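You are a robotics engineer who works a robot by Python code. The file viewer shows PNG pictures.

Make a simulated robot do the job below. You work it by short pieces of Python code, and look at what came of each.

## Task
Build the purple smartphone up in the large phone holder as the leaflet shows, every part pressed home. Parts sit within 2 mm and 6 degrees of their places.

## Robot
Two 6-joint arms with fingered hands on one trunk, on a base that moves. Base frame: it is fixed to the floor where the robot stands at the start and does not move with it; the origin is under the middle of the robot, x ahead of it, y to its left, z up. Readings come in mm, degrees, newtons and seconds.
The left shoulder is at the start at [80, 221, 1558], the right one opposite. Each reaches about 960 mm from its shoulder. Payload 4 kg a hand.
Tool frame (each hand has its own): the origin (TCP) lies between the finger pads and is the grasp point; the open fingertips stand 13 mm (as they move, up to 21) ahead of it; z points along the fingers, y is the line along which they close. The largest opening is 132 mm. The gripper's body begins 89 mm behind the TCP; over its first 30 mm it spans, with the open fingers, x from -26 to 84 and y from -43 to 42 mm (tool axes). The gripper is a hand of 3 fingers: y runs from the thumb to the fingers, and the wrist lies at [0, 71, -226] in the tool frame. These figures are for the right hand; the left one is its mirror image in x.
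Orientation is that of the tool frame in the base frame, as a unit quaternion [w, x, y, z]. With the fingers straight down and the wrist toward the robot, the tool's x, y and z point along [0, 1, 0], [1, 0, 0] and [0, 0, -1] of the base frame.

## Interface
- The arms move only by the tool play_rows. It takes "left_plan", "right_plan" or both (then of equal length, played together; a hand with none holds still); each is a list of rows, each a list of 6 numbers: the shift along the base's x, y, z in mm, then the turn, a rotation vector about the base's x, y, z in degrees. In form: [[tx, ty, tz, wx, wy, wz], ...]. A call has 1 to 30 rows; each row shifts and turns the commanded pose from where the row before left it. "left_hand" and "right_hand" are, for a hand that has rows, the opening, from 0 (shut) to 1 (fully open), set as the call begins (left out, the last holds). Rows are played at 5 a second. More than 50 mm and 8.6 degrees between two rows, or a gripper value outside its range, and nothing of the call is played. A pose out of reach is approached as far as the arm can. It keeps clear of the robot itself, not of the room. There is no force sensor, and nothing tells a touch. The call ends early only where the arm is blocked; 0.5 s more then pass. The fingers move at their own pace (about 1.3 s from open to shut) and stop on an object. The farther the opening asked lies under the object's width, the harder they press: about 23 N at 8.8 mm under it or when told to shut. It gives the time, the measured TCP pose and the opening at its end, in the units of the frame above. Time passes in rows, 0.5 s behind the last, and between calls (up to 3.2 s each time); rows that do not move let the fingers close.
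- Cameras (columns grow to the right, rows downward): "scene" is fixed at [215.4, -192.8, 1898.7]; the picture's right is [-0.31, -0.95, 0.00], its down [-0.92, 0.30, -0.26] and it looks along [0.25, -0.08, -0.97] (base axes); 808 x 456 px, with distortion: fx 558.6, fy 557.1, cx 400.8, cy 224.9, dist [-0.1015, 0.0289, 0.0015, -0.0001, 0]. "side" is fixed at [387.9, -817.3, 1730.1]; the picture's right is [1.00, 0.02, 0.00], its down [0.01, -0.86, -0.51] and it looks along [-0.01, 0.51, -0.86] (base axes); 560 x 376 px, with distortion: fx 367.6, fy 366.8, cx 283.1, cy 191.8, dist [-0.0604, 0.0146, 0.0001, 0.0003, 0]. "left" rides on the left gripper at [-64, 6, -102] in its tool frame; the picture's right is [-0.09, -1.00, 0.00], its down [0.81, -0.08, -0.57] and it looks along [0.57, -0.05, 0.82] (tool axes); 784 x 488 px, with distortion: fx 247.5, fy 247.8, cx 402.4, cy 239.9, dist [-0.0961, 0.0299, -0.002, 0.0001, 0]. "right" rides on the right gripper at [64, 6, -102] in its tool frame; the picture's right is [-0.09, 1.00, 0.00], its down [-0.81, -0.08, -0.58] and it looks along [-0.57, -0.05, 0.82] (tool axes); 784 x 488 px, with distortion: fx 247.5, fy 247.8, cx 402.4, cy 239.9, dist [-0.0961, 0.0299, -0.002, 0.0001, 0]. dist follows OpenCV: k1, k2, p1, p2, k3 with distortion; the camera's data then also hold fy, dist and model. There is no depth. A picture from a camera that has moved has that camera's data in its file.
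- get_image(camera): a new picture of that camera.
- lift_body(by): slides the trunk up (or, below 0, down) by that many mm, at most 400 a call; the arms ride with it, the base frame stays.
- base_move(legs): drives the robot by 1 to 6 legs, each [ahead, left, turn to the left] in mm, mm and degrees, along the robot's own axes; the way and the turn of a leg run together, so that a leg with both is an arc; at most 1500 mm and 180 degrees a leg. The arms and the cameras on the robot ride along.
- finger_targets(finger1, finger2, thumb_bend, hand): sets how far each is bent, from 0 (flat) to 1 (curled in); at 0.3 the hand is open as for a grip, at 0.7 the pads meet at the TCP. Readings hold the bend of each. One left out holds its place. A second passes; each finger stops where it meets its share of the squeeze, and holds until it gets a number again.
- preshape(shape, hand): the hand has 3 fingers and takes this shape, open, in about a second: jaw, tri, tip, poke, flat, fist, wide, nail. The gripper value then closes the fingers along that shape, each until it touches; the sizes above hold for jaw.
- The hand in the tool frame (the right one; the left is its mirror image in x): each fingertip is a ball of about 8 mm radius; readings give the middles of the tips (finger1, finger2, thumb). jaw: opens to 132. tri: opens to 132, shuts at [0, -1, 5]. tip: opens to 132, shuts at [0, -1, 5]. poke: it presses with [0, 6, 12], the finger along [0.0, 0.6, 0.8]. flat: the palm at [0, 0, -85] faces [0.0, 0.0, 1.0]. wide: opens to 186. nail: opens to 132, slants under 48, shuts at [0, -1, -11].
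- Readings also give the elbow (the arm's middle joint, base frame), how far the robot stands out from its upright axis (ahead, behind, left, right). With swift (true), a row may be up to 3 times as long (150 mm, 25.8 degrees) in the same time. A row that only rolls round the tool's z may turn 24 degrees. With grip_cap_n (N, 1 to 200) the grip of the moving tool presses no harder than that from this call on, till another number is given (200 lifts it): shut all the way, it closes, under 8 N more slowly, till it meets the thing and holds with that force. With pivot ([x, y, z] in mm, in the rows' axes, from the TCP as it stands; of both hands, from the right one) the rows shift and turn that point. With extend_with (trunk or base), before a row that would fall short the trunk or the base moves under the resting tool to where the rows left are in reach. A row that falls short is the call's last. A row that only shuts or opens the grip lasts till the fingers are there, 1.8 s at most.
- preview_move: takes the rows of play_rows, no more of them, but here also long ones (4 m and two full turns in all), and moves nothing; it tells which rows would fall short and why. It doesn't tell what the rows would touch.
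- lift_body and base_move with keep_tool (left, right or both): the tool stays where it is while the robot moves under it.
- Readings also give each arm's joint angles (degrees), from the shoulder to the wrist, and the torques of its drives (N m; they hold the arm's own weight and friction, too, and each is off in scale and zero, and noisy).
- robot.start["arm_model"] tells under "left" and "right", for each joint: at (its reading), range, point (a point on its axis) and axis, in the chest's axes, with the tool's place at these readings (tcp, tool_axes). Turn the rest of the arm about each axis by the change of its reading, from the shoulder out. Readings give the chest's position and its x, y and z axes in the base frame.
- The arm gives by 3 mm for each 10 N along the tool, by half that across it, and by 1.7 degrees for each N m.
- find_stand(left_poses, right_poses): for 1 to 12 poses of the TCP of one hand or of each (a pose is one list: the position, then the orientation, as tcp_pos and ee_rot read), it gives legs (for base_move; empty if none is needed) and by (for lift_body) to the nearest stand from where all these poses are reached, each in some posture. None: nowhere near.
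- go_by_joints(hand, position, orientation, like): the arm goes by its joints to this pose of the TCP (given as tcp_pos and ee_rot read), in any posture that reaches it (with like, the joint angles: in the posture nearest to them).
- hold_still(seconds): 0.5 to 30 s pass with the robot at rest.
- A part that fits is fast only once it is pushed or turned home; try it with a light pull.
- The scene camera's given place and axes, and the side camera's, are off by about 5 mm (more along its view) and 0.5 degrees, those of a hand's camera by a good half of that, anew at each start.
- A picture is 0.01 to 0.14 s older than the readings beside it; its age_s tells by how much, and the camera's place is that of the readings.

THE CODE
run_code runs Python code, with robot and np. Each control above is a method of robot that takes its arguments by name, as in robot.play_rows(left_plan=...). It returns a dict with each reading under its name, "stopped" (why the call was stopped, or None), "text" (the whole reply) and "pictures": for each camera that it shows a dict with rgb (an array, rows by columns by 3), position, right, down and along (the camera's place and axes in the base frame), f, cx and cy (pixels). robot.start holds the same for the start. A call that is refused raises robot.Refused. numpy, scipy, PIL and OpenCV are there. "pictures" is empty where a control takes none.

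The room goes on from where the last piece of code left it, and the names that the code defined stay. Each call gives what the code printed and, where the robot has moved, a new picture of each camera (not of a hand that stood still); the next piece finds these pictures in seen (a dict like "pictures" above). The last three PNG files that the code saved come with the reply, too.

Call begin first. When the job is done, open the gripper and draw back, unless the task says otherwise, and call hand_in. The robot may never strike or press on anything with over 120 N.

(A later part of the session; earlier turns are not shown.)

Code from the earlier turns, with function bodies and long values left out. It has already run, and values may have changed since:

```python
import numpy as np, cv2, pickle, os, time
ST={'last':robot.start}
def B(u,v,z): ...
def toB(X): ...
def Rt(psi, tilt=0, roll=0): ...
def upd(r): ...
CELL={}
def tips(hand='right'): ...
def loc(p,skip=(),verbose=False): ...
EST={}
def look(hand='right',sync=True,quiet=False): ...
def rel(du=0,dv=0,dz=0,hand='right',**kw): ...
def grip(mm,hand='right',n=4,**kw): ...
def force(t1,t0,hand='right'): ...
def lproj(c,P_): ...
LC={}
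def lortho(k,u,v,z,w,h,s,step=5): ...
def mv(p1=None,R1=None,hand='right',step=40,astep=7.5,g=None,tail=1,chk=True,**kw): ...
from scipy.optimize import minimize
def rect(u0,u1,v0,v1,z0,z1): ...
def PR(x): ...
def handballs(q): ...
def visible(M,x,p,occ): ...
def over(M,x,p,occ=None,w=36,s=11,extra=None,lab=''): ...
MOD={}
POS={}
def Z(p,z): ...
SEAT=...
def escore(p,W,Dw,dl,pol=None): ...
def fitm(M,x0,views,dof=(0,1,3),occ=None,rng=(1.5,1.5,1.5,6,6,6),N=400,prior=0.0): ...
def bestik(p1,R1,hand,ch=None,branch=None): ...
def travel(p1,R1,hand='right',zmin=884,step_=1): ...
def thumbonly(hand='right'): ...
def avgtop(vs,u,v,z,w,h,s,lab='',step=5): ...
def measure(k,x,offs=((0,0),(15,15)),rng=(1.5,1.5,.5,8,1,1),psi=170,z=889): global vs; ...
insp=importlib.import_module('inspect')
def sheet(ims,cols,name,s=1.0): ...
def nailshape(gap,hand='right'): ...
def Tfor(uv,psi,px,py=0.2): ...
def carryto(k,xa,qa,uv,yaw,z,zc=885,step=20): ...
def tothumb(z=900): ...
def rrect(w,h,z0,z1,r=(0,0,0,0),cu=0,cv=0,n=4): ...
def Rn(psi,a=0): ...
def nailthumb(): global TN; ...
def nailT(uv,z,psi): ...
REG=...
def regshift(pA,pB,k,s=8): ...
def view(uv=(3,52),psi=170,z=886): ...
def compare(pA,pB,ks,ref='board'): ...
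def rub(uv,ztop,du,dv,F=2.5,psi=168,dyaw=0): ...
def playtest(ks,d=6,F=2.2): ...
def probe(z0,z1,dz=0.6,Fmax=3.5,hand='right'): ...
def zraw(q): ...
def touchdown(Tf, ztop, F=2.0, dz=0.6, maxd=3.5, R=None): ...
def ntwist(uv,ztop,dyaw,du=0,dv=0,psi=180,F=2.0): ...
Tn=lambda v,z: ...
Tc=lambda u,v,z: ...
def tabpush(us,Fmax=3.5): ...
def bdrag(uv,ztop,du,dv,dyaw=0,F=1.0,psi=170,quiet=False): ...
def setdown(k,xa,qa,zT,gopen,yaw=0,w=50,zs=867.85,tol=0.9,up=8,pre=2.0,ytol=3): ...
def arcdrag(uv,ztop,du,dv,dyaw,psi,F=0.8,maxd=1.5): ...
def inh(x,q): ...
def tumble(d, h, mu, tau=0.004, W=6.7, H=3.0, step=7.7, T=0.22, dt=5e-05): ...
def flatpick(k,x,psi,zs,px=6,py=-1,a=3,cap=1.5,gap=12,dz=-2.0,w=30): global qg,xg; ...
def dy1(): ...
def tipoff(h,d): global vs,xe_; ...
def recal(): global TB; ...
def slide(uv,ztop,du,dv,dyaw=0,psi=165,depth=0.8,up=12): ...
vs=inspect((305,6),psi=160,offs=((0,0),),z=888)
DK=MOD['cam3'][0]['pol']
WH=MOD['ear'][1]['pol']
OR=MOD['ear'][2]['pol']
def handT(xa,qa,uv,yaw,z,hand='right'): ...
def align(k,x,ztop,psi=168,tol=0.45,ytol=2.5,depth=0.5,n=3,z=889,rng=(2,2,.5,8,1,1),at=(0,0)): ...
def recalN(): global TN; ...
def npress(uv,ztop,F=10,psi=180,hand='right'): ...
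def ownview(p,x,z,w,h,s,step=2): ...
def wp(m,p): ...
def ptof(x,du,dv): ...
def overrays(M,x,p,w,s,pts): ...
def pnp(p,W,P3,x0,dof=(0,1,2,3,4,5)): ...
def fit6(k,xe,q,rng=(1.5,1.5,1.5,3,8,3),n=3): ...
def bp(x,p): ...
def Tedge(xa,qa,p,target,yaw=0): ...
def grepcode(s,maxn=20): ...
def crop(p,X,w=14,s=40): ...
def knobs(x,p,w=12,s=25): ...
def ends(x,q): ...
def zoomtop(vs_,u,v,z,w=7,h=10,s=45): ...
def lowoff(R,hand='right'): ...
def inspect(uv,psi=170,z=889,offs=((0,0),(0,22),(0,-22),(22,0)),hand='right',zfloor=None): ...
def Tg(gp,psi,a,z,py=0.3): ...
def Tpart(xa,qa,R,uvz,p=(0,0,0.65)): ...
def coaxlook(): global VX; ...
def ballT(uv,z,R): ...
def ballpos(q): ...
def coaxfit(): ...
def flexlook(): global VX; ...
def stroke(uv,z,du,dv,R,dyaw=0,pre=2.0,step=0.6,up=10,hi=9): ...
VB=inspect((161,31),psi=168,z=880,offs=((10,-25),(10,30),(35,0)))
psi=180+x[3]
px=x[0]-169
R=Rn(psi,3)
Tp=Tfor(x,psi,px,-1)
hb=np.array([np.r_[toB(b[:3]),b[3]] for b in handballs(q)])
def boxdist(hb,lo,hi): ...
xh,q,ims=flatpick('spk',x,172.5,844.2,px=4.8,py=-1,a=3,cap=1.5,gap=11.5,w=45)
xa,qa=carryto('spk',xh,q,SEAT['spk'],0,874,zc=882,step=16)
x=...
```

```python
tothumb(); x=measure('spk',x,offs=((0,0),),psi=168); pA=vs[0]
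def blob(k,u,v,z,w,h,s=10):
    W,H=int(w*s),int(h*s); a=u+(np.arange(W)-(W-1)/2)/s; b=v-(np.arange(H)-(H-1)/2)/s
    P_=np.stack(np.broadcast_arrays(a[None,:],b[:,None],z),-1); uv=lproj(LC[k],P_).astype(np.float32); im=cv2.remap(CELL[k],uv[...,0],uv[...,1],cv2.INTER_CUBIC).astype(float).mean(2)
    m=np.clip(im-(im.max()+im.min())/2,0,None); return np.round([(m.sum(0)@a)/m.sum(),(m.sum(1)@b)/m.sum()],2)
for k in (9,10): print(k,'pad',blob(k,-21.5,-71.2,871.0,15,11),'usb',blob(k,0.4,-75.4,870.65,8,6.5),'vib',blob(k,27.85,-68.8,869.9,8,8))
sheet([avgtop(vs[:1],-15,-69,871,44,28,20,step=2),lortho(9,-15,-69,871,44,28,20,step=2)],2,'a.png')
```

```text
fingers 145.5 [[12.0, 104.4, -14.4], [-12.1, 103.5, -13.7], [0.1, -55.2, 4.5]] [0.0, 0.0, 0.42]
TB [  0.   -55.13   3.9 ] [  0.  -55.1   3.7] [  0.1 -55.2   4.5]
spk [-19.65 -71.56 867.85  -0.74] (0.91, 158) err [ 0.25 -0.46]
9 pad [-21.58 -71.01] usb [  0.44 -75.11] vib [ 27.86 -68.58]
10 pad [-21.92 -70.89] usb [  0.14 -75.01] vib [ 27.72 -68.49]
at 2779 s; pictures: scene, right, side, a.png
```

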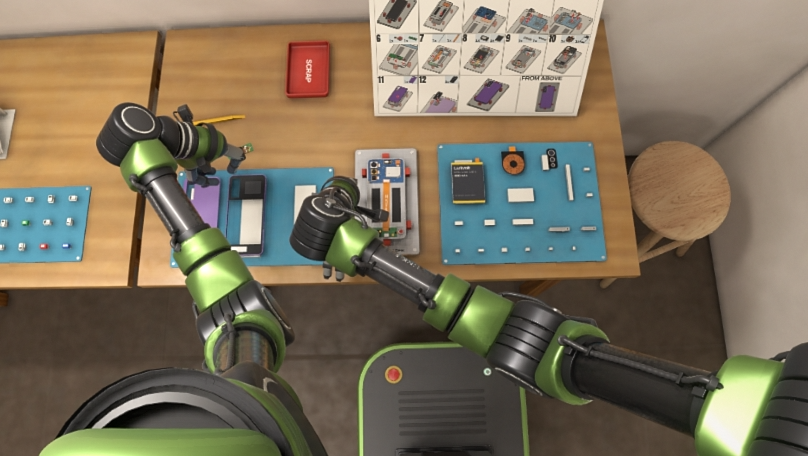

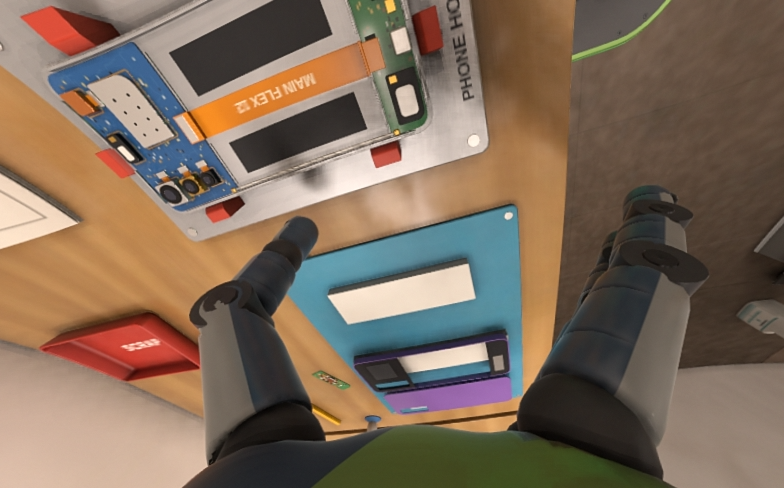

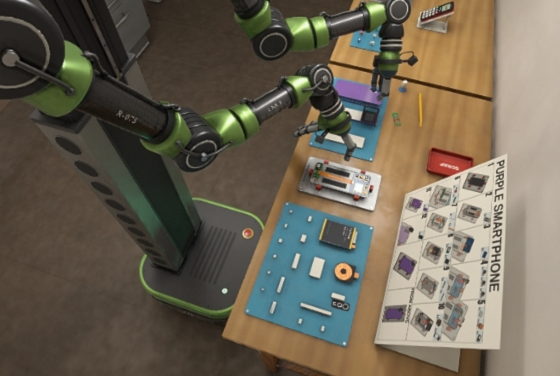

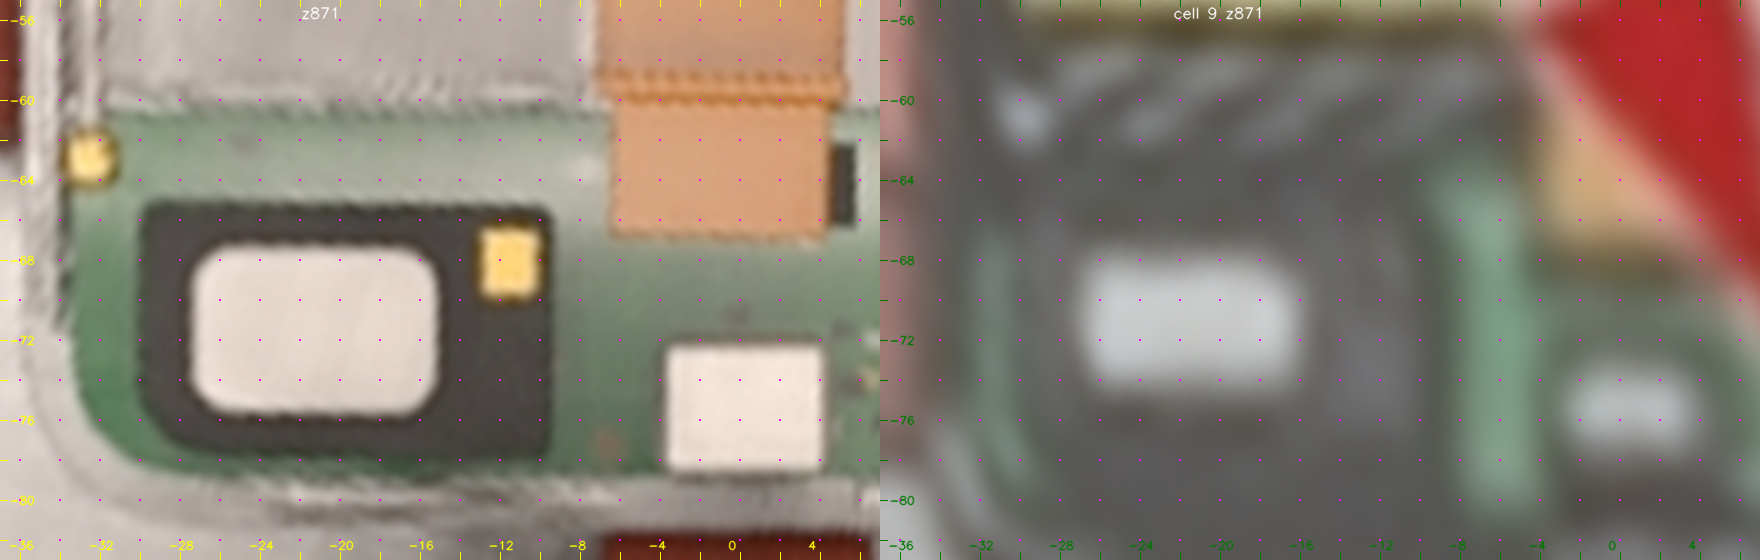

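```python
print(toB(EST['right'][0]), x, MOD['spk'][0]['P'].min(0), MOD['spk'][0]['P'].max(0))
xs0=x.copy()
rel(dz=6,step=6,tail=0)
mv(EST['right'][0],Rt(180)); print(nailthumb())
npress((-19.8,-71.6),871.0,F=11)
```

```text
[-73.32 -54.71 889.57] [-19.65 -71.56 867.85  -0.74   0.     0.  ] [-10.4  -6.3] [10.4  6.3]
fingers 111.1 [[12.0, 104.4, -14.4], [-12.1, 103.5, -13.7], [-0.7, -21.4, 4.0]] [0.0, 0.0, 0.63]
{'position': array([ 489.3 , -230.01,  998.08]), 'right': array([-0.92,  0.39,  0.  ]), 'down': array([0.32, 0.76, 0.57]), 'along': array([ 0.22,  0.53, -0.82]), 'f': 247.5, 'cx': 402.4, 'cy': 239.9, 'fy': 247.8, 'dist': array([-0.1 ,  0.03, -0.  ,  0.  ,  0.  ]), 'model': 'radial', 'age_s': 0.046, 'rgb': array([[[192, 139,  84],
        [189, 136,  82],
        [187, 136,  85],
        ...,
        [ 84,  73,  63],
        [ 86,  74,  65],
        [ 88,  76,  67]],

       [[193, 139,  86],
        [191, 137,  84],
        [188, 136,  84],
        ...,
        [ 85,  74,  64],
        [ 85,  74,  64],
        [ 94,  82,  73]],

       [[191, 137,  84],
        [190, 136,  84],
        [187, 134,  82],
        ...,
        [ 92,  81,  70],
        [119, 107,  96],
        [138, 125, 113]],

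       ...,

       [[225, 194, 172],
        [225, 195, 172],
        [225, 195, 172],
        ...,
        [152, 132, 117],
        [151, 132, 116],
        [153, 134, 119]],

       [[226, 195, 173],
        [225, 195, 172],
        [226, 196, 173],
        ...,
        [153, 133, 118],
        [152, 132, 117],
        [153, 133, 118]],

       [[224, 194, 171],
        [225, 194, 172],
        [225, 194, 172],
        ...,
        [152, 132, 117],
        [152, 132, 117],
        [152, 132, 118]]], shape=(488, 784, 3), dtype=uint8), 'tcp': array([ 511.2, -168.7,  895.6]), 'Rt': array([[-0.29, -0.96, -0.  ],
       [-0.96,  0.29,  0.  ],
       [-0.  ,  0.  , -1.  ]]), 'tips': array([[ 12. , 104.4, -14.4],
       [-12.1, 103.5, -13.7],
       [ -0.7, -21.4,   4. ]]), 'q': [-56.8, 19.6, 0.0, 71.9, -35.0, -70.9, -116.8], 'cam': 'right', 'id': 1415, 'mask': array([[False, False, False, ..., False, False, False],
       [False, False, False, ..., False, False, False],
       [False, False, False, ..., False, False, False],
       ...,
       [ True,  True,  True, ...,  True,  True,  True],
       [ True,  True,  True, ...,  True,  True,  True],
       [ True,  True,  True, ...,  True,  True,  True]], shape=(488, 784)), 'raw': {'position': array([ 489.7, -228.3,  997.4]), 'right': array([-0.92,  0.38,  0.  ]), 'down': array([0.31, 0.76, 0.58]), 'along': array([ 0.22,  0.53, -0.82]), 'f': 247.5, 'cx': 402.4, 'cy': 239.9, 'fy': 247.8, 'dist': array([-0.1 ,  0.03, -0.  ,  0.  ,  0.  ]), 'model': 'radial', 'age_s': 0.046, 'rgb': array([[[192, 139,  84],
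        [189, 136,  82],
        [187, 136,  85],
        ...,
        [ 84,  73,  63],
        [ 86,  74,  65],
        [ 88,  76,  67]],

       [[193, 139,  86],
        [191, 137,  84],
        [188, 136,  84],
        ...,
        [ 85,  74,  64],
        [ 85,  74,  64],
        [ 94,  82,  73]],

       [[191, 137,  84],
        [190, 136,  84],
        [187, 134,  82],
        ...,
        [ 92,  81,  70],
        [119, 107,  96],
        [138, 125, 113]],

       ...,

       [[225, 194, 172],
        [225, 195, 172],
        [225, 195, 172],
        ...,
        [152, 132, 117],
        [151, 132, 116],
        [153, 134, 119]],

       [[226, 195, 173],
        [225, 195, 172],
        [226, 196, 173],
        ...,
        [153, 133, 118],
        [152, 132, 117],
        [153, 133, 118]],

       [[224, 194, 171],
        [225, 194, 172],
        [225, 194, 172],
        ...,
        [152, 132, 117],
        [152, 132, 117],
        [152, 132, 118]]], shape=(488, 784, 3), dtype=uint8), 'tcp': array([ 511.2, -168.7,  895.6]), 'Rt': array([[-0.29, -0.96, -0.  ],
       [-0.96,  0.29,  0.  ],
       [-0.  ,  0.  , -1.  ]]), 'tips': array([[ 12. , 104.4, -14.4],
       [-12.1, 103.5, -13.7],
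       [ -0.7, -21.4,   4. ]]), 'q': [-56.8, 19.6, 0.0, 71.9, -35.0, -70.9, -116.8], 'cam': 'right', 'id': 1415, 'mask': array([[False, False, False, ..., False, False, False],
       [False, False, False, ..., False, False, False],
       [False, False, False, ..., False, False, False],
       ...,
       [ True,  True,  True, ...,  True,  True,  True],
       [ True,  True,  True, ...,  True,  True,  True],
       [ True,  True,  True, ...,  True,  True,  True]], shape=(488, 784))}, 'd': array([-1.36, -0.61, -0.57,  0.03,  0.01, -0.03]), 'T': array([ 512.92, -169.15,  895.31]), 'R': array([[-0.3 , -0.96, -0.  ],
       [-0.96,  0.3 ,  0.  ],
       [-0.  ,  0.  , -1.  ]]), 'n': 23, 'sig': array([0.07, 0.05, 0.09]), 'est': (array([ 512.61, -169.35,  895.57]), array([[-0.29, -0.96,  0.  ],
       [-0.96,  0.29,  0.  ],
       [ 0.  ,  0.  , -1.  ]])), 'tq': array([ 1.29, 15.47, -0.29,  6.94, -0.49,  0.05,  0.03]), 'gap': 111.1, 'dev': array([-0.29,  0.24, -0.26]), 'ft': array([[ 12. , 104.4, -14.4],
       [-12. , 103.5, -13.7],
       [  0. , -20.5,   4.7]]), 'fw': array([[ -62.13, -158.92,  909.81],
       [ -86.13, -157.9 ,  909.13],
       [ -73.5 ,  -33.98,  890.59]]), 'fsc': [(0.97, 8.7)]}
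npress [-19.8 -71.6] 1.0:0.8N 4.0:6.3N 6.1:13.7N tip [-20.  -69.5 869.9]
at 2793 s; pictures: scene, right, side
```

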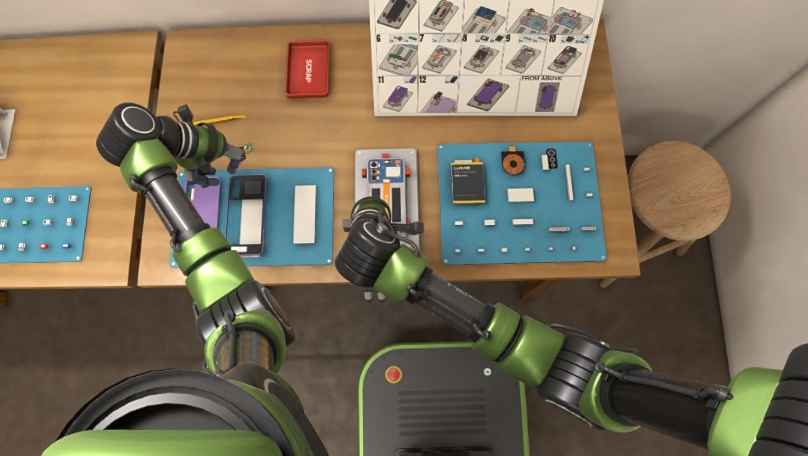

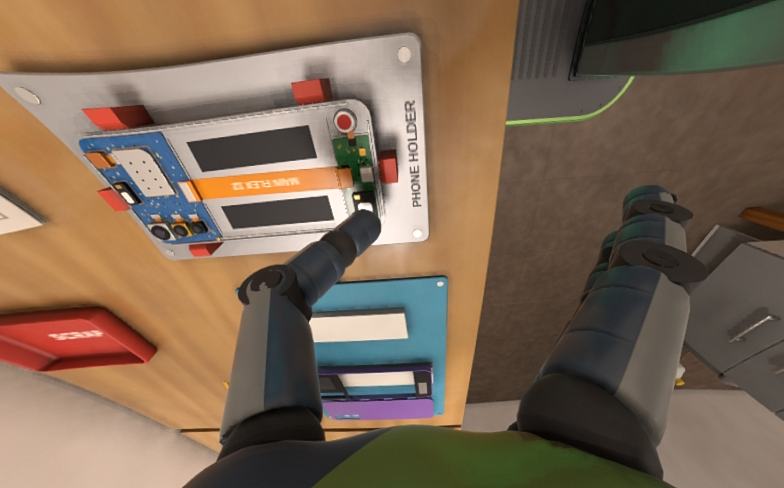

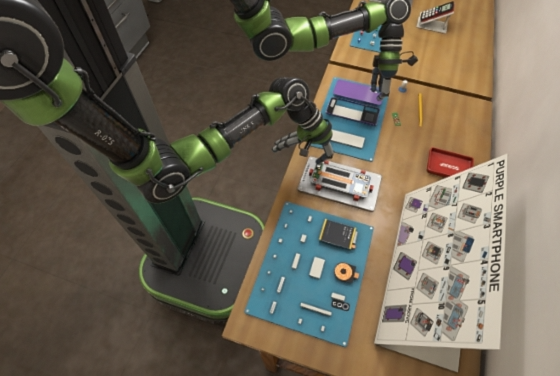

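```python
print(REG.keys())
x=measure('spk',xs0); pB=vs[0]
sheet([avgtop(vs,-10,-68,870.5,60,36,20,'spk')],1,'a.png')
```

```text
dict_keys(['cam3', 'cam2', 'cam1', 'shield', 'fcam', 'ear', 'board', 'mid', 'post', 'postL', 'rimL', 'sub', 'postB', 'midB', 'vib'])
spk [-19.85 -71.26 867.85  -0.54] (0.83, 316) err [ 0.05 -0.16]
at 2795 s; pictures: scene, right, side, a.png
```

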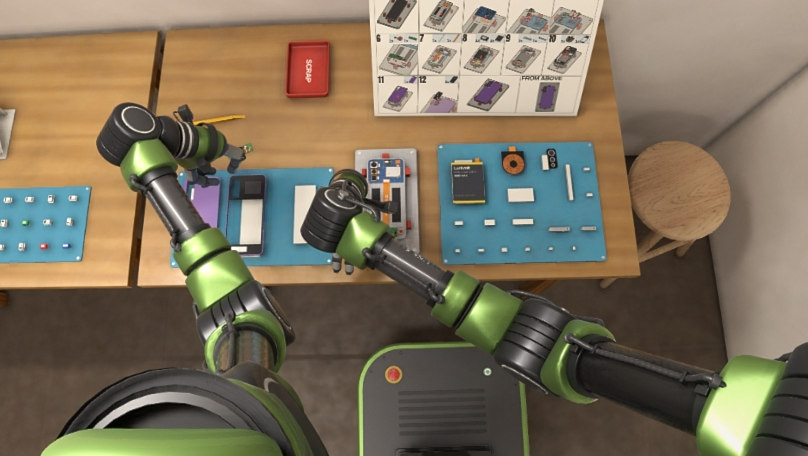

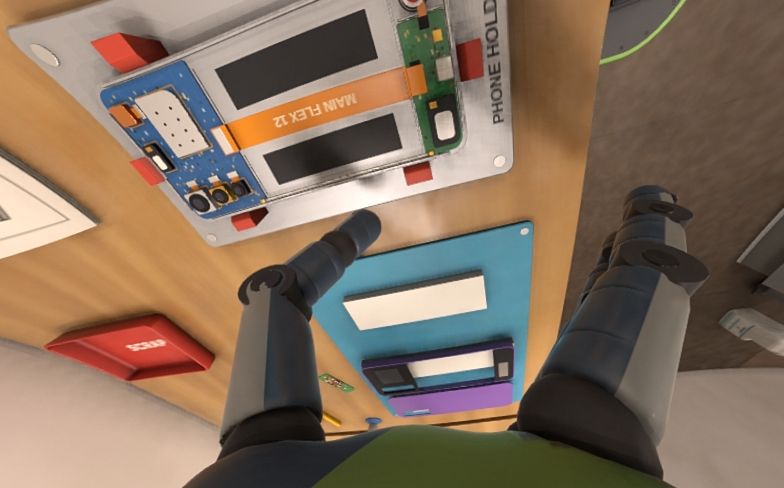

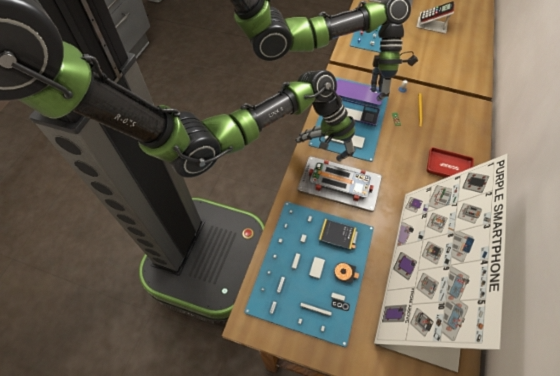

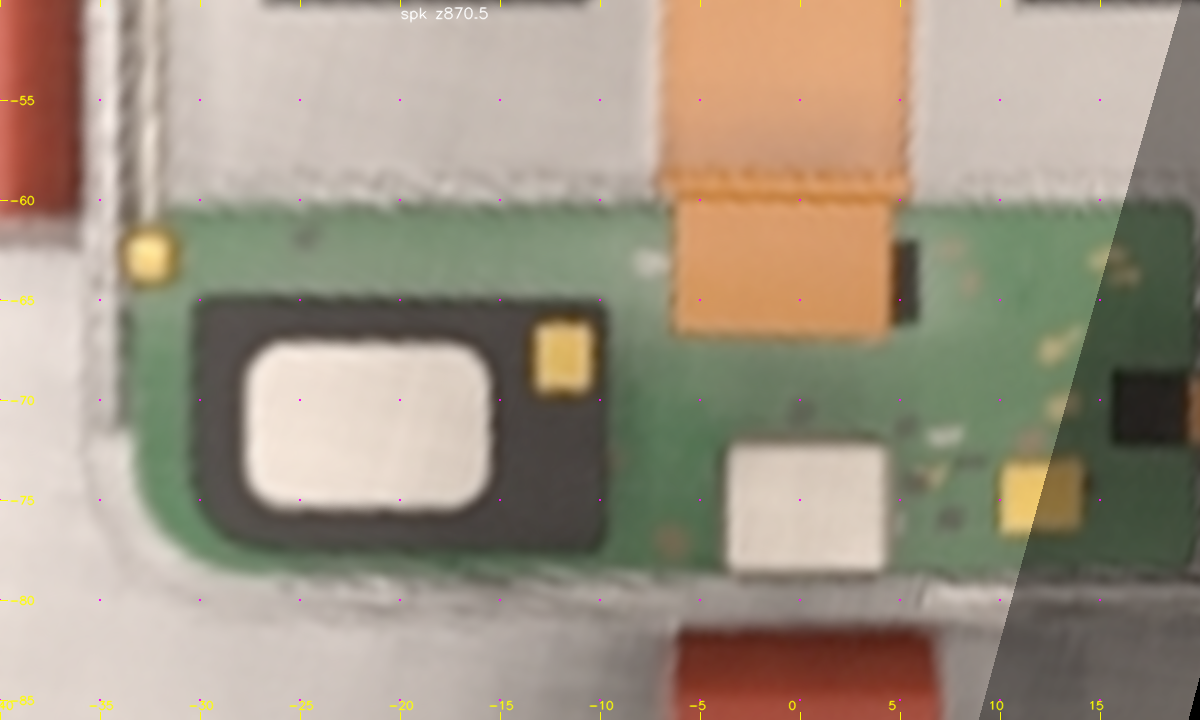

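```python
REG['spk']=None
print(REG['vib'],REG['sub'])
xs1=x.copy()
rel(dz=4,step=4,tail=0); thumbonly(); recal()
x=measure('spk',xs1,offs=((0,0),)); pA=vs[0]
slide((-20.5,-71.5),871.0,1.8,0,0,psi=170,depth=0.5,up=10)
x=measure('spk',xs1,offs=((0,0),)); pB=vs[0]
```

```text
(24.5, -69, 18, 11, 869.5) (-20, -69.6, 24, 16, 867.85)
fingers 145.5 [[12.0, 104.4, -14.4], [-12.1, 103.5, -13.7], [0.5, -54.9, 3.7]] [0.0, 0.0, 0.42]
TB [  0.   -55.1    3.91] [  0.   -55.2    4.55] [  0.5 -54.9   3.7]
spk [-19.95 -71.3  867.85  -0.54] (0.92, 158) err [-0.05 -0.2 ]
  slide [-20.86 -71.09 870.57] -> [-18.34 -71.37 871.41]
spk [-19.95 -71.25 867.85  -0.67] (0.91, 158) err [-0.05 -0.15]
at 2807 s; pictures: scene, right, side
```

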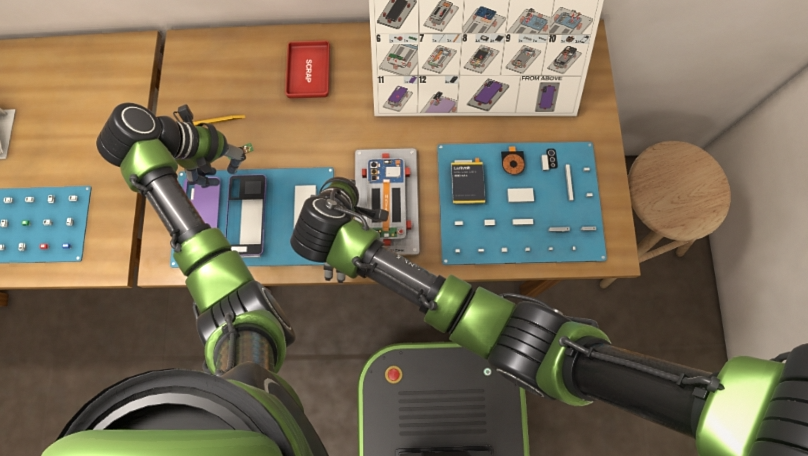

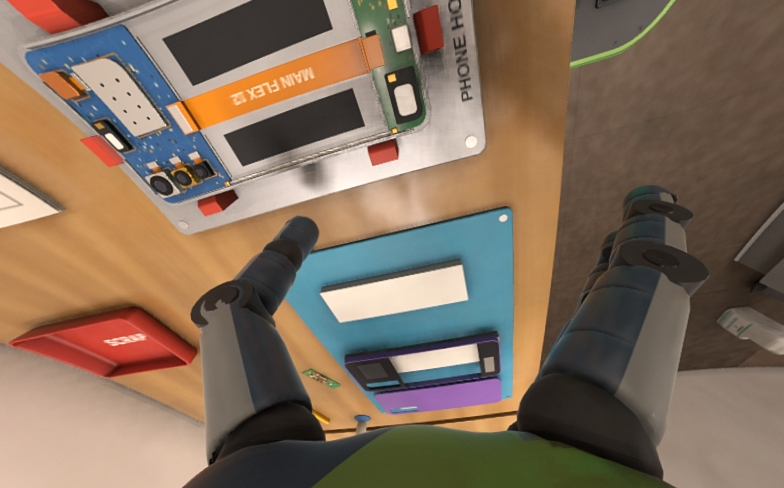

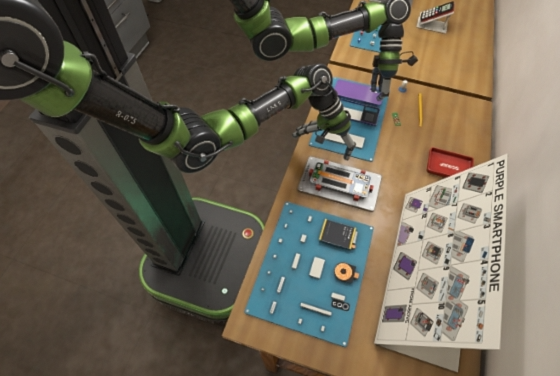

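```python
POS['spk']=x.copy(); del REG['spk']
a=lortho(9,0,-10,871.9,110,150,6,10); b=lortho(10,0,-10,871.9,110,150,6,10)
c=avgtop(VB,161.5,34,856.7,110,150,6,'bat',10)
sheet([a,b,c],3,'a.png')
sheet([CELL[8],CELL[9],CELL[10]],3,'b.png')
print([ (k,CELL[k].shape) for k in CELL]); print(len(VB))
```

```text
[(1, (920, 860, 3)), (2, (920, 860, 3)), (3, (920, 860, 3)), (4, (920, 860, 3)), (5, (920, 860, 3)), (6, (920, 860, 3)), (7, (920, 860, 3)), (8, (920, 860, 3)), (9, (920, 860, 3)), (10, (920, 860, 3))]
3
at 2807 s; pictures: a.png, b.png
```

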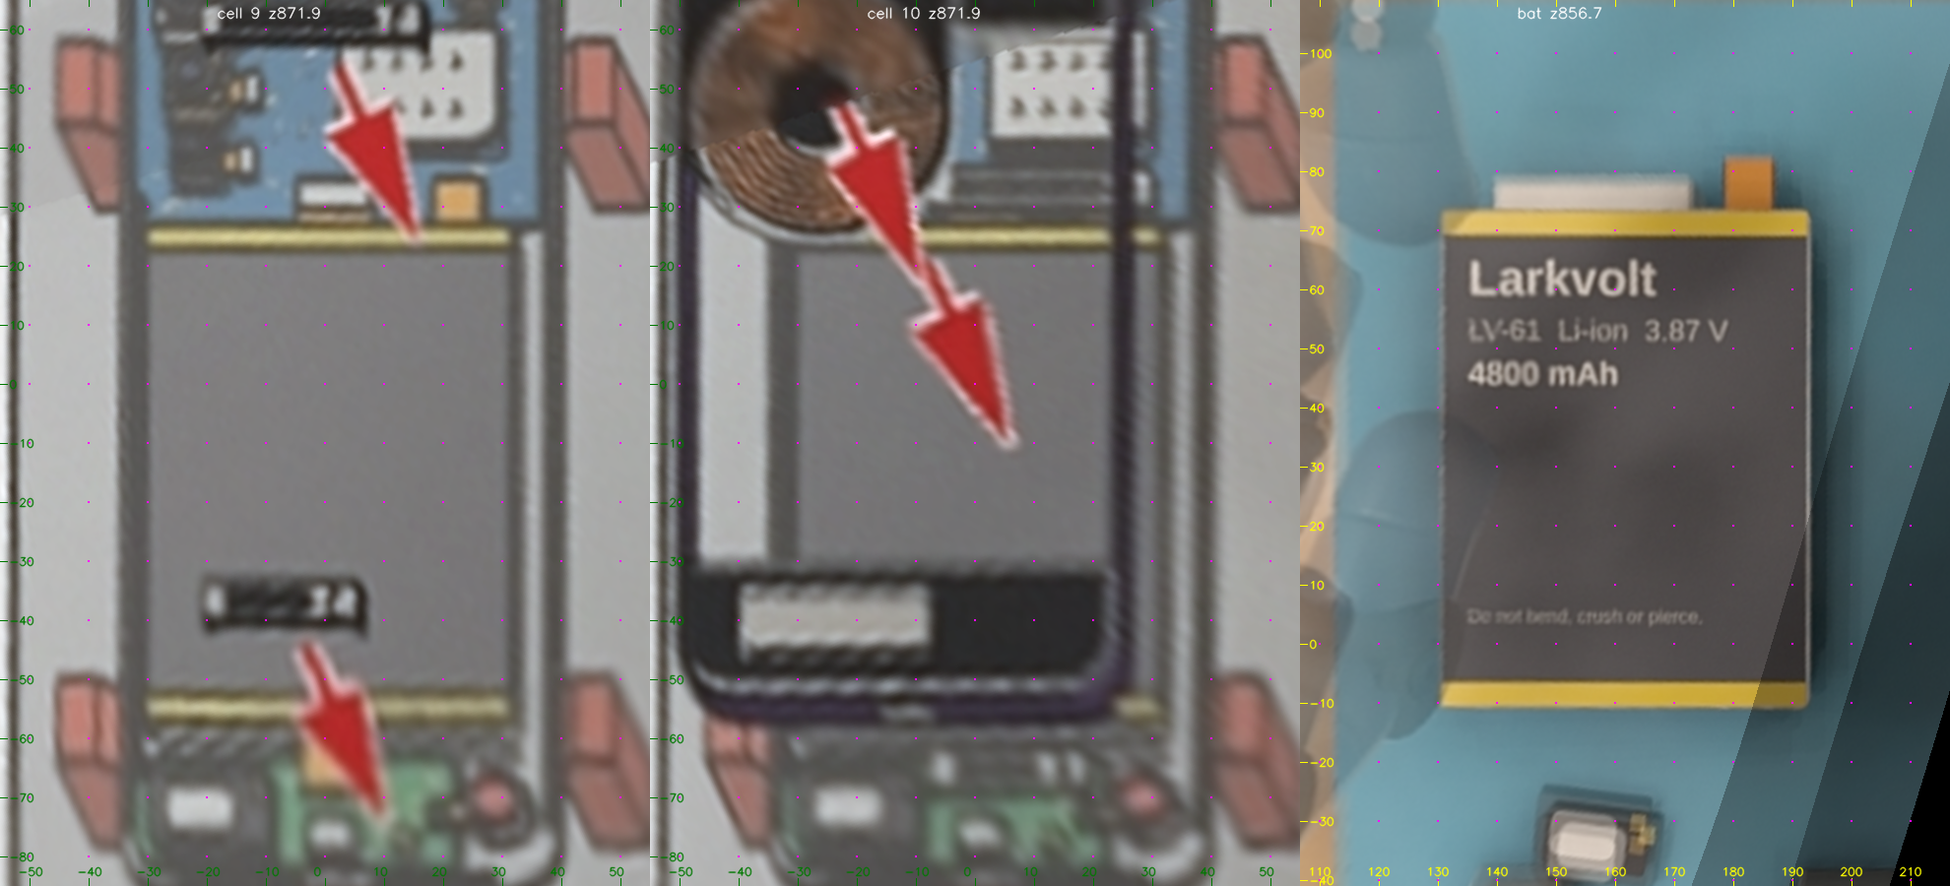

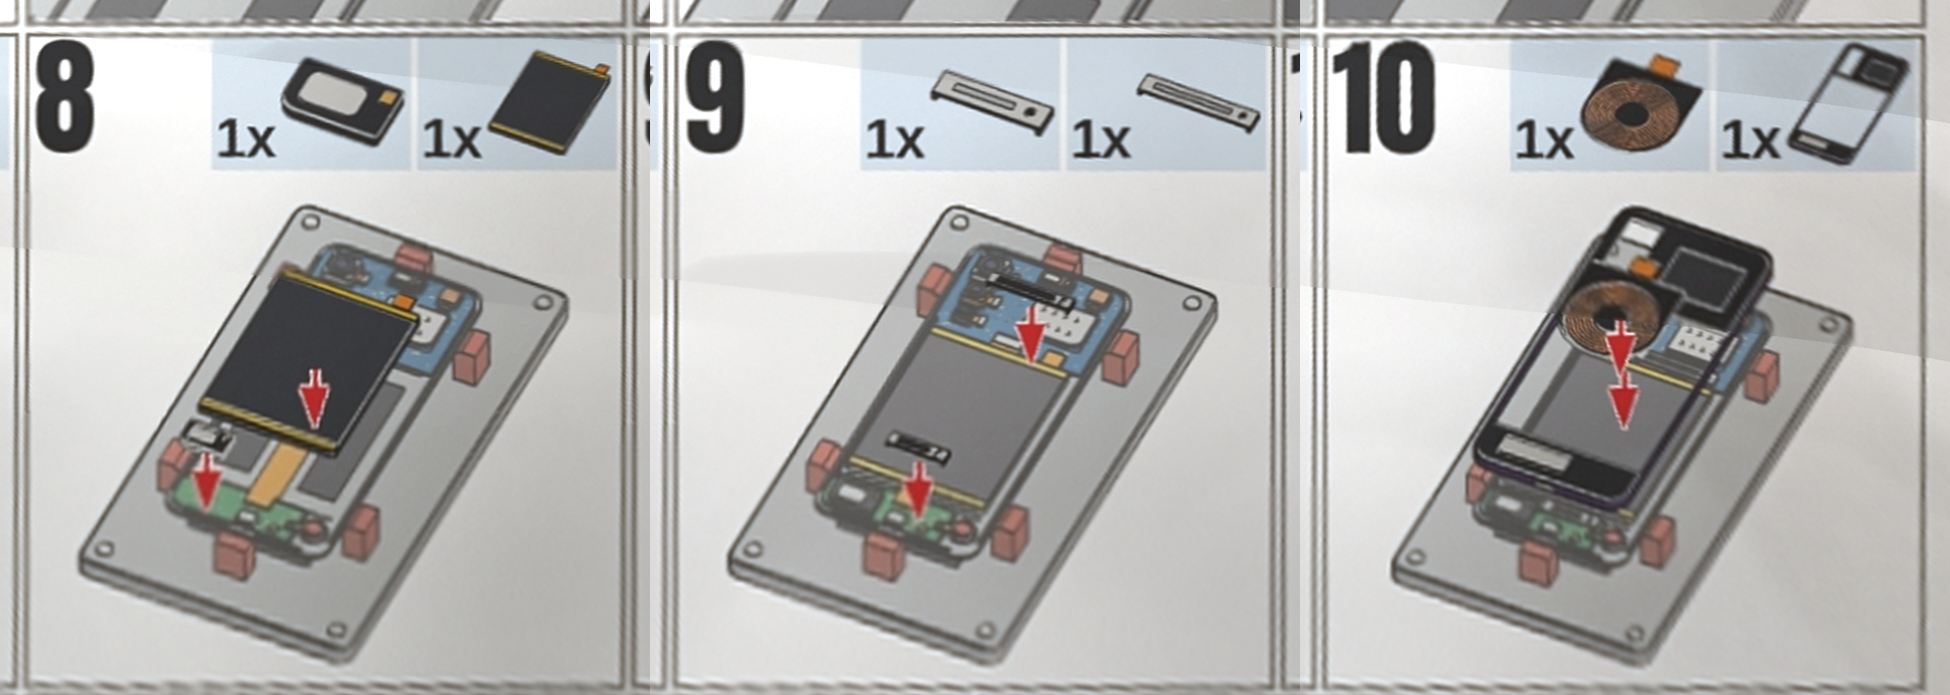

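```python
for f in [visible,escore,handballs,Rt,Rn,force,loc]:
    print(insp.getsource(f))
print(DK,WH,OR); print([{k:(v if k!='P' else (v.min(0),v.max(0))) for k,v in m.items()} for m in MOD['spk']])
```

```text
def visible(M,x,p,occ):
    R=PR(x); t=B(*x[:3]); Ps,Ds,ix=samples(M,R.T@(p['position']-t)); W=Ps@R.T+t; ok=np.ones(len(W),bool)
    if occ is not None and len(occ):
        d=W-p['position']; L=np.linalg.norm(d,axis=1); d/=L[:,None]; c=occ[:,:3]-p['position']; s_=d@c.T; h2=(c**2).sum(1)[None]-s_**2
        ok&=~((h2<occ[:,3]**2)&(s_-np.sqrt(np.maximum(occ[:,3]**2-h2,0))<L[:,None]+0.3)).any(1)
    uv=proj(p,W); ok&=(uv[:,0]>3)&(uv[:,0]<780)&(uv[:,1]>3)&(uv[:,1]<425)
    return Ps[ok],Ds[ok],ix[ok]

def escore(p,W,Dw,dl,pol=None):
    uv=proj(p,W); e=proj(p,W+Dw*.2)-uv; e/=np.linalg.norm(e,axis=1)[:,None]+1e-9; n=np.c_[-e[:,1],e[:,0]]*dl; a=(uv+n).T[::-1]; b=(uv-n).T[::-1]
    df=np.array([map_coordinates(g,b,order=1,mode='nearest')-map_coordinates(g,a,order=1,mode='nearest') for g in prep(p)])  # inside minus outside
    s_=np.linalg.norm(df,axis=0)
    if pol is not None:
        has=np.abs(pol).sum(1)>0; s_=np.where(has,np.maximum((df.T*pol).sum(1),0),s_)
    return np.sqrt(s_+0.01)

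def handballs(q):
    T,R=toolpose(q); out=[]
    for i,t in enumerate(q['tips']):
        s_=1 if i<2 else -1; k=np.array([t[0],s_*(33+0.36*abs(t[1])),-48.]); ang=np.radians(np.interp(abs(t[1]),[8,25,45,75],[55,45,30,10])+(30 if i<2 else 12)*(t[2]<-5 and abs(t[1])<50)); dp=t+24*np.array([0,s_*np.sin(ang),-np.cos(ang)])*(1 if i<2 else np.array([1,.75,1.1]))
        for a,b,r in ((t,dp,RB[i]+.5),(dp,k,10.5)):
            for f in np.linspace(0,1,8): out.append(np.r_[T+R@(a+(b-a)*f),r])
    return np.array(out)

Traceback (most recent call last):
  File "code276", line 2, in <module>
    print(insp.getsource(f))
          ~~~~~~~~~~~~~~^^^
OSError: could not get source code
at 2807 s; pictures: none, as the robot has not moved
```

```python
print(DK,WH,OR); print([{k:(v if k!='P' else (v.min(0),v.max(0))) for k,v in m.items()} for m in MOD['spk']])
YE=np.array([1,1,-0.3])/np.linalg.norm([1,1,-.3])
MOD['bat']=[rect(-31.2,31.2,-42.1,42.1,0,4.8),wp(rect(-31.0,31.0,-37.8,37.8,4.8,4.8),DK),rect(17,25.4,42.1,51,4.0,4.0)]
SEAT['bat']=np.array([0.6,-15.0,867.1,0])
xb=fitm(MOD['bat'],[161.5,31.5,851.9,0],VB,occ='own'); print(xb,fitm.score)
sheet([over(MOD['bat'],xb,p,handballs(p),w=110,s=5.8) for p in VB],3,'a.png')
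```

```text
[-0.58 -0.58 -0.58] [0.58 0.58 0.58] [ 0.8  0.1 -0.6]
[{'P': (array([-10.4,  -6.3]), array([10.4,  6.3])), 'z0': 0, 'z1': 3.2, 'pol': array([-0.58, -0.58, -0.58])}, {'P': (array([-7.9, -4.3]), array([4.4, 4.3])), 'z0': 3.2, 'z1': 3.3, 'pol': array([0.58, 0.58, 0.58])}, {'P': (array([6.6, 1.6]), array([9.4, 5.2])), 'z0': 3.2, 'z1': 3.3, 'pol': array([ 0.7,  0.6, -0.2])}]
[161.05  31.29 851.9   -0.16   0.     0.  ] (0.71, 644)
at 2807 s; pictures: a.png
```

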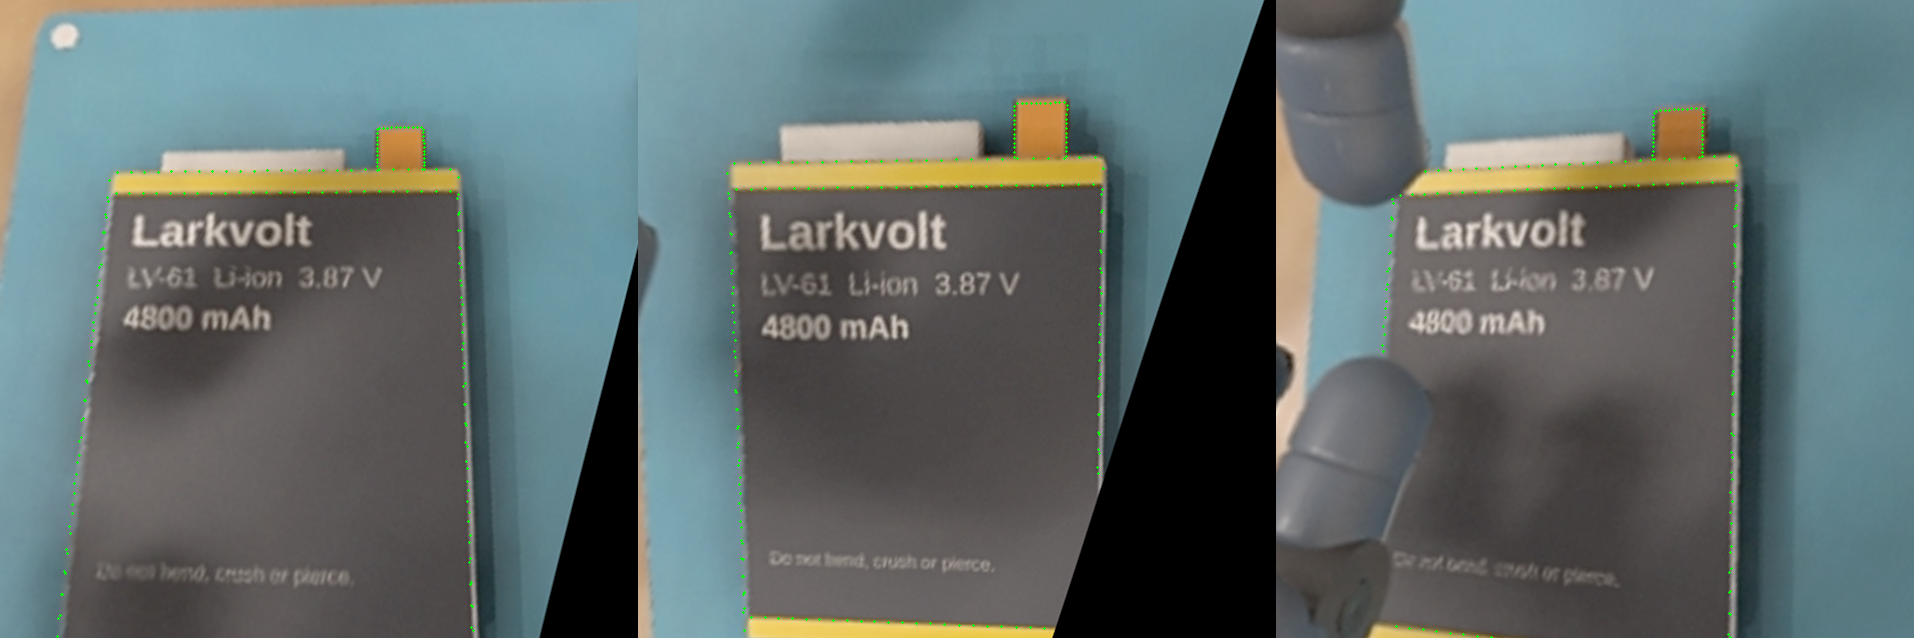

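```python
mv(Z(EST['right'][0],915),tail=0)
upd(robot.preshape(shape='jaw',hand='right')); grip(80,n=4); tips()
T1=B(161.3,31.5,910); R1=Rt(-90)
print(bestik(T1,R1,'right'), bestik(B(1,-15,880),R1,'right'), bestik(B(161,31,860),R1,'right'))
print(ST['last']['right_joint angles'])
```

```text
jaw 80.9 [[12.3, 48.3, 5.5], [-12.3, 47.7, 4.9], [-0.5, -48.8, 4.6]] [0.46, 0.46, 0.45]
(array([-14.51,  10.16,   0.  ,  87.08,  38.63, -86.19, 106.19]), np.float64(28.80999440620721)) (array([-35.12,  14.68,   0.  ,  76.07,  34.31, -68.73, 119.18]), np.float64(46.269783254577106)) (array([-14.58,  10.55,   0.  ,  78.23,  39.28, -79.56, 100.88]), np.float64(35.439038990335604))
[-57.9, 21.2, 0.0, 72.7, -37.5, -79.2, -109.5]
at 2811 s; pictures: scene, right, side
```

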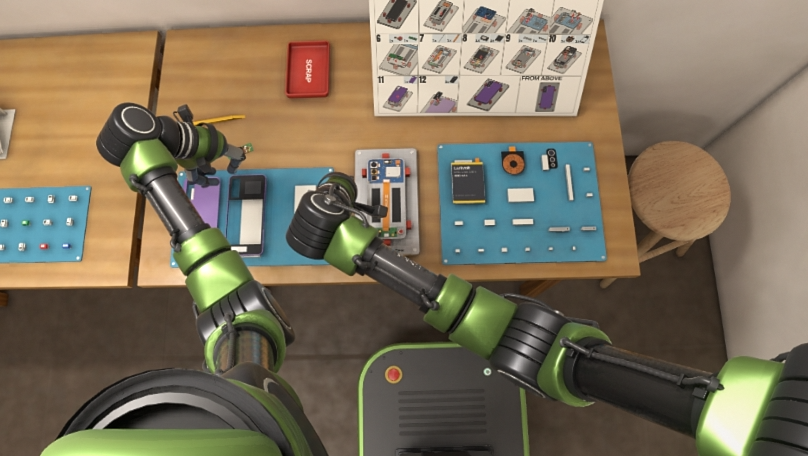

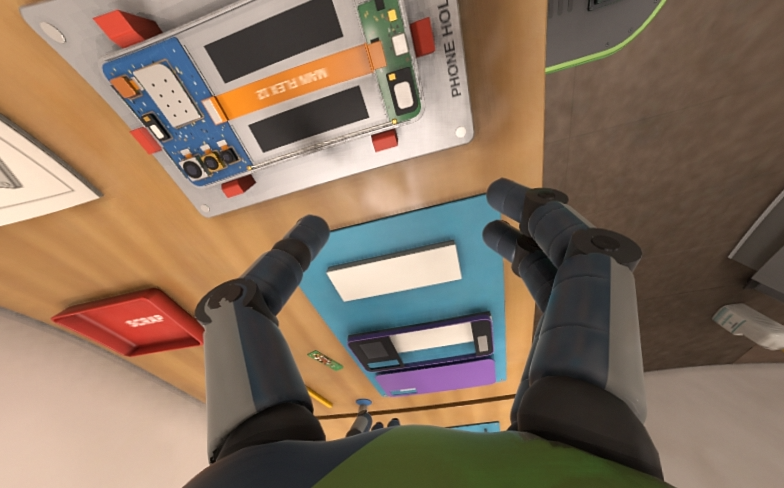

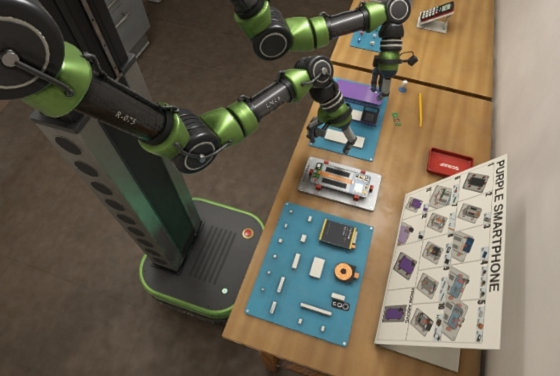

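```python
mv(Z(EST['right'][0],930),tail=0)
travel(B(161.3,31.5,925),R1)
look(); mv(B(161.3,31.5,880),R1,tail=2); q1=look()
xb=fitm(MOD['bat'],xb,[q1],occ='own'); print(xb,fitm.score)
sheet([over(MOD['bat'],xb,q1,handballs(q1),w=130,s=7)],1,'a.png')
```

```text
look r 1429 T [160.86  30.18 924.98] dev [-0.44 -1.32 -0.02] rot [-0.42 -0.32 -0.32] n 37 sz 0.06
look r 1430 T [161.45  31.95 880.25] dev [0.15 0.45 0.25] rot [0.   0.16 0.14] n 29 sz 0.04
[161.83  31.39 851.9    0.15   0.     0.  ] (0.67, 271)
at 2822 s; pictures: scene, right, side, a.png
```

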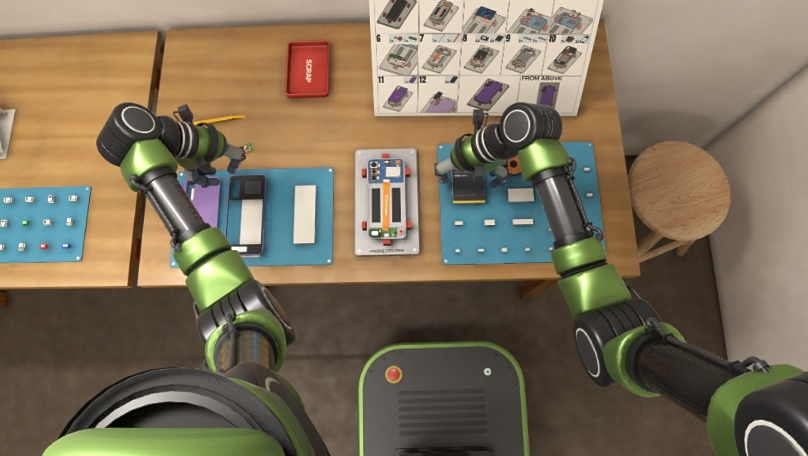

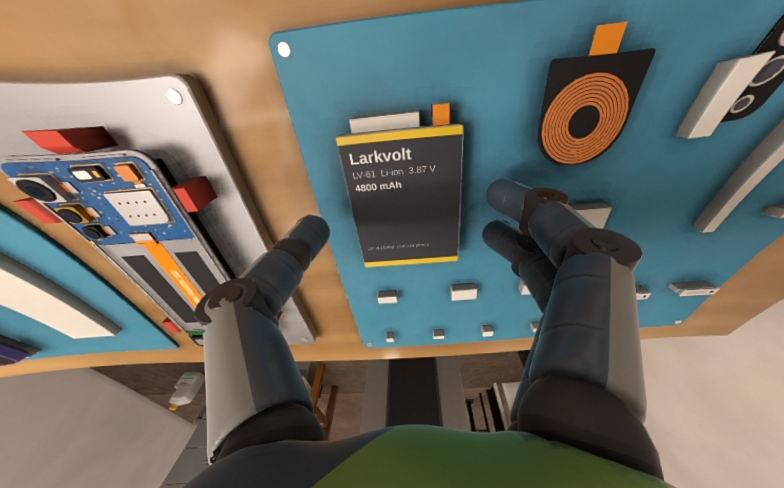

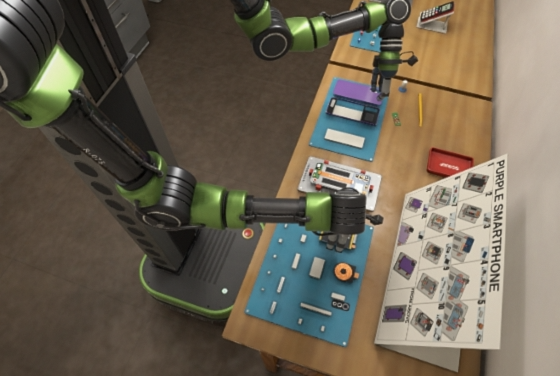

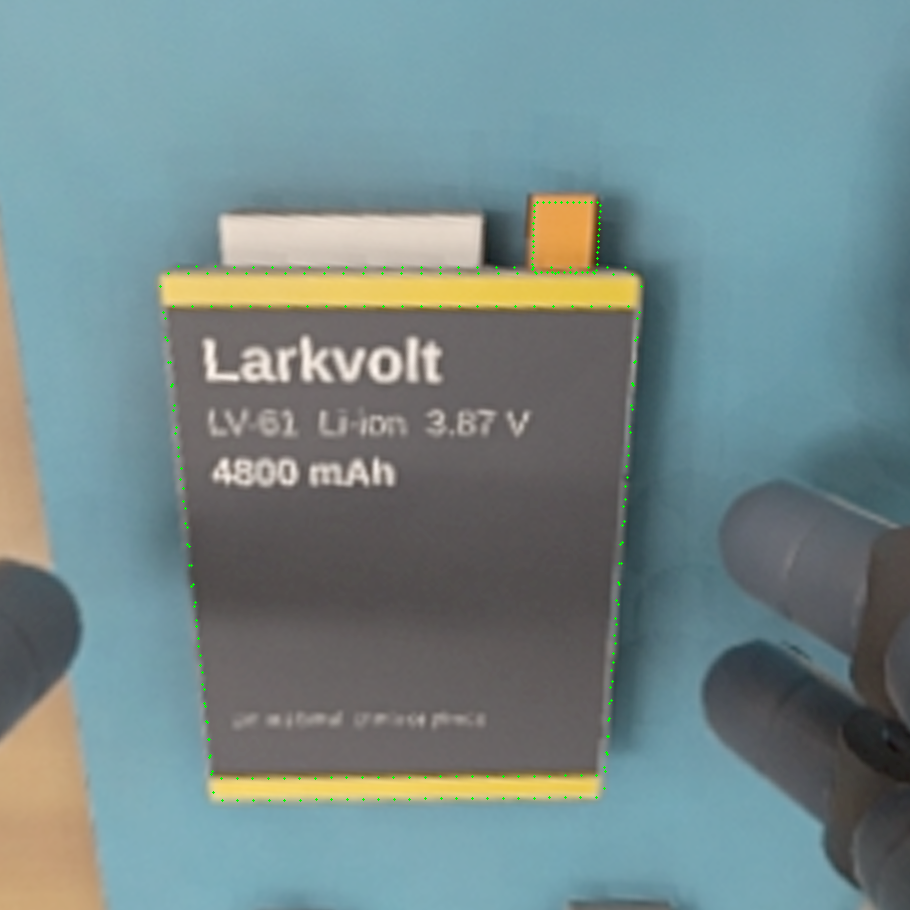

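```python
YE=np.array([0.75,0.55,-0.35]); YE/=np.linalg.norm(YE)
def mkbat(w=31.2,h=42.1,s=37.8,t0=16.7,t1=25,t2=51.3,zt=4.0):
    return [wp(rect(-w,w,s,h,4.8,4.8),YE),wp(rect(-w,w,-h,-s,4.8,4.8),YE),wp(rect(t0,t1,h+1,t2,zt,zt),OR)]
VV=list(VB)+[q1]
def sc(M,x,views):
    PL=np.array([m.get('pol',np.zeros(3)) for m in M]); R=PR(x); t=B(*x[:3]); tot=0;n=0
    for p in views:
        Ps,Ds,ix=visible(M,x,p,handballs(p)); tot+=escore(p,Ps@R.T+t,Ds@R.T,0.7,PL[ix[:,0]]).sum(); n+=len(Ps)
    return tot/n
y0=np.array([161.45,31.35,0,31.2,42.1,37.8,16.7,25,51.3,4.0,851.9])
f=lambda y:-sc(mkbat(*y[3:10]),np.array([y[0],y[1],y[10],y[2],0,0]),VV)
so=minimize(f,y0,method='Powell',options=dict(xtol=.02,ftol=1e-4),bounds=[(a-1.2,a+1.2) for a in y0]); print(so.x,so.fun,f(y0))
y=so.x if so.fun<f(y0) else y0
MOD['bat']=mkbat(*y[3:10]); xb=np.array([y[0],y[1],851.9,y[2],0,0])
for p in VV: print(fitm(MOD['bat'],xb,[p],occ='own',N=60),fitm.score)
sheet([over(MOD['bat'],xb,p,handballs(p),w=130,s=7) for p in (VB[1],q1)],2,'a.png')
```

```text
[161.62  31.27  -0.09  31.18  42.04  37.73  16.63  25.08  51.8    2.99 851.8 ] -0.6730759009478997 -0.6606680331442675
[161.49  31.23 851.9   -0.06   0.     0.  ] (0.67, 172)
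[161.6   31.29 851.9    0.01   0.     0.  ] (0.69, 159)
[161.69  31.26 851.9   -0.12   0.     0.  ] (0.63, 155)
[161.56  31.38 851.9   -0.17   0.     0.  ] (0.71, 172)
at 2822 s; pictures: a.png
```

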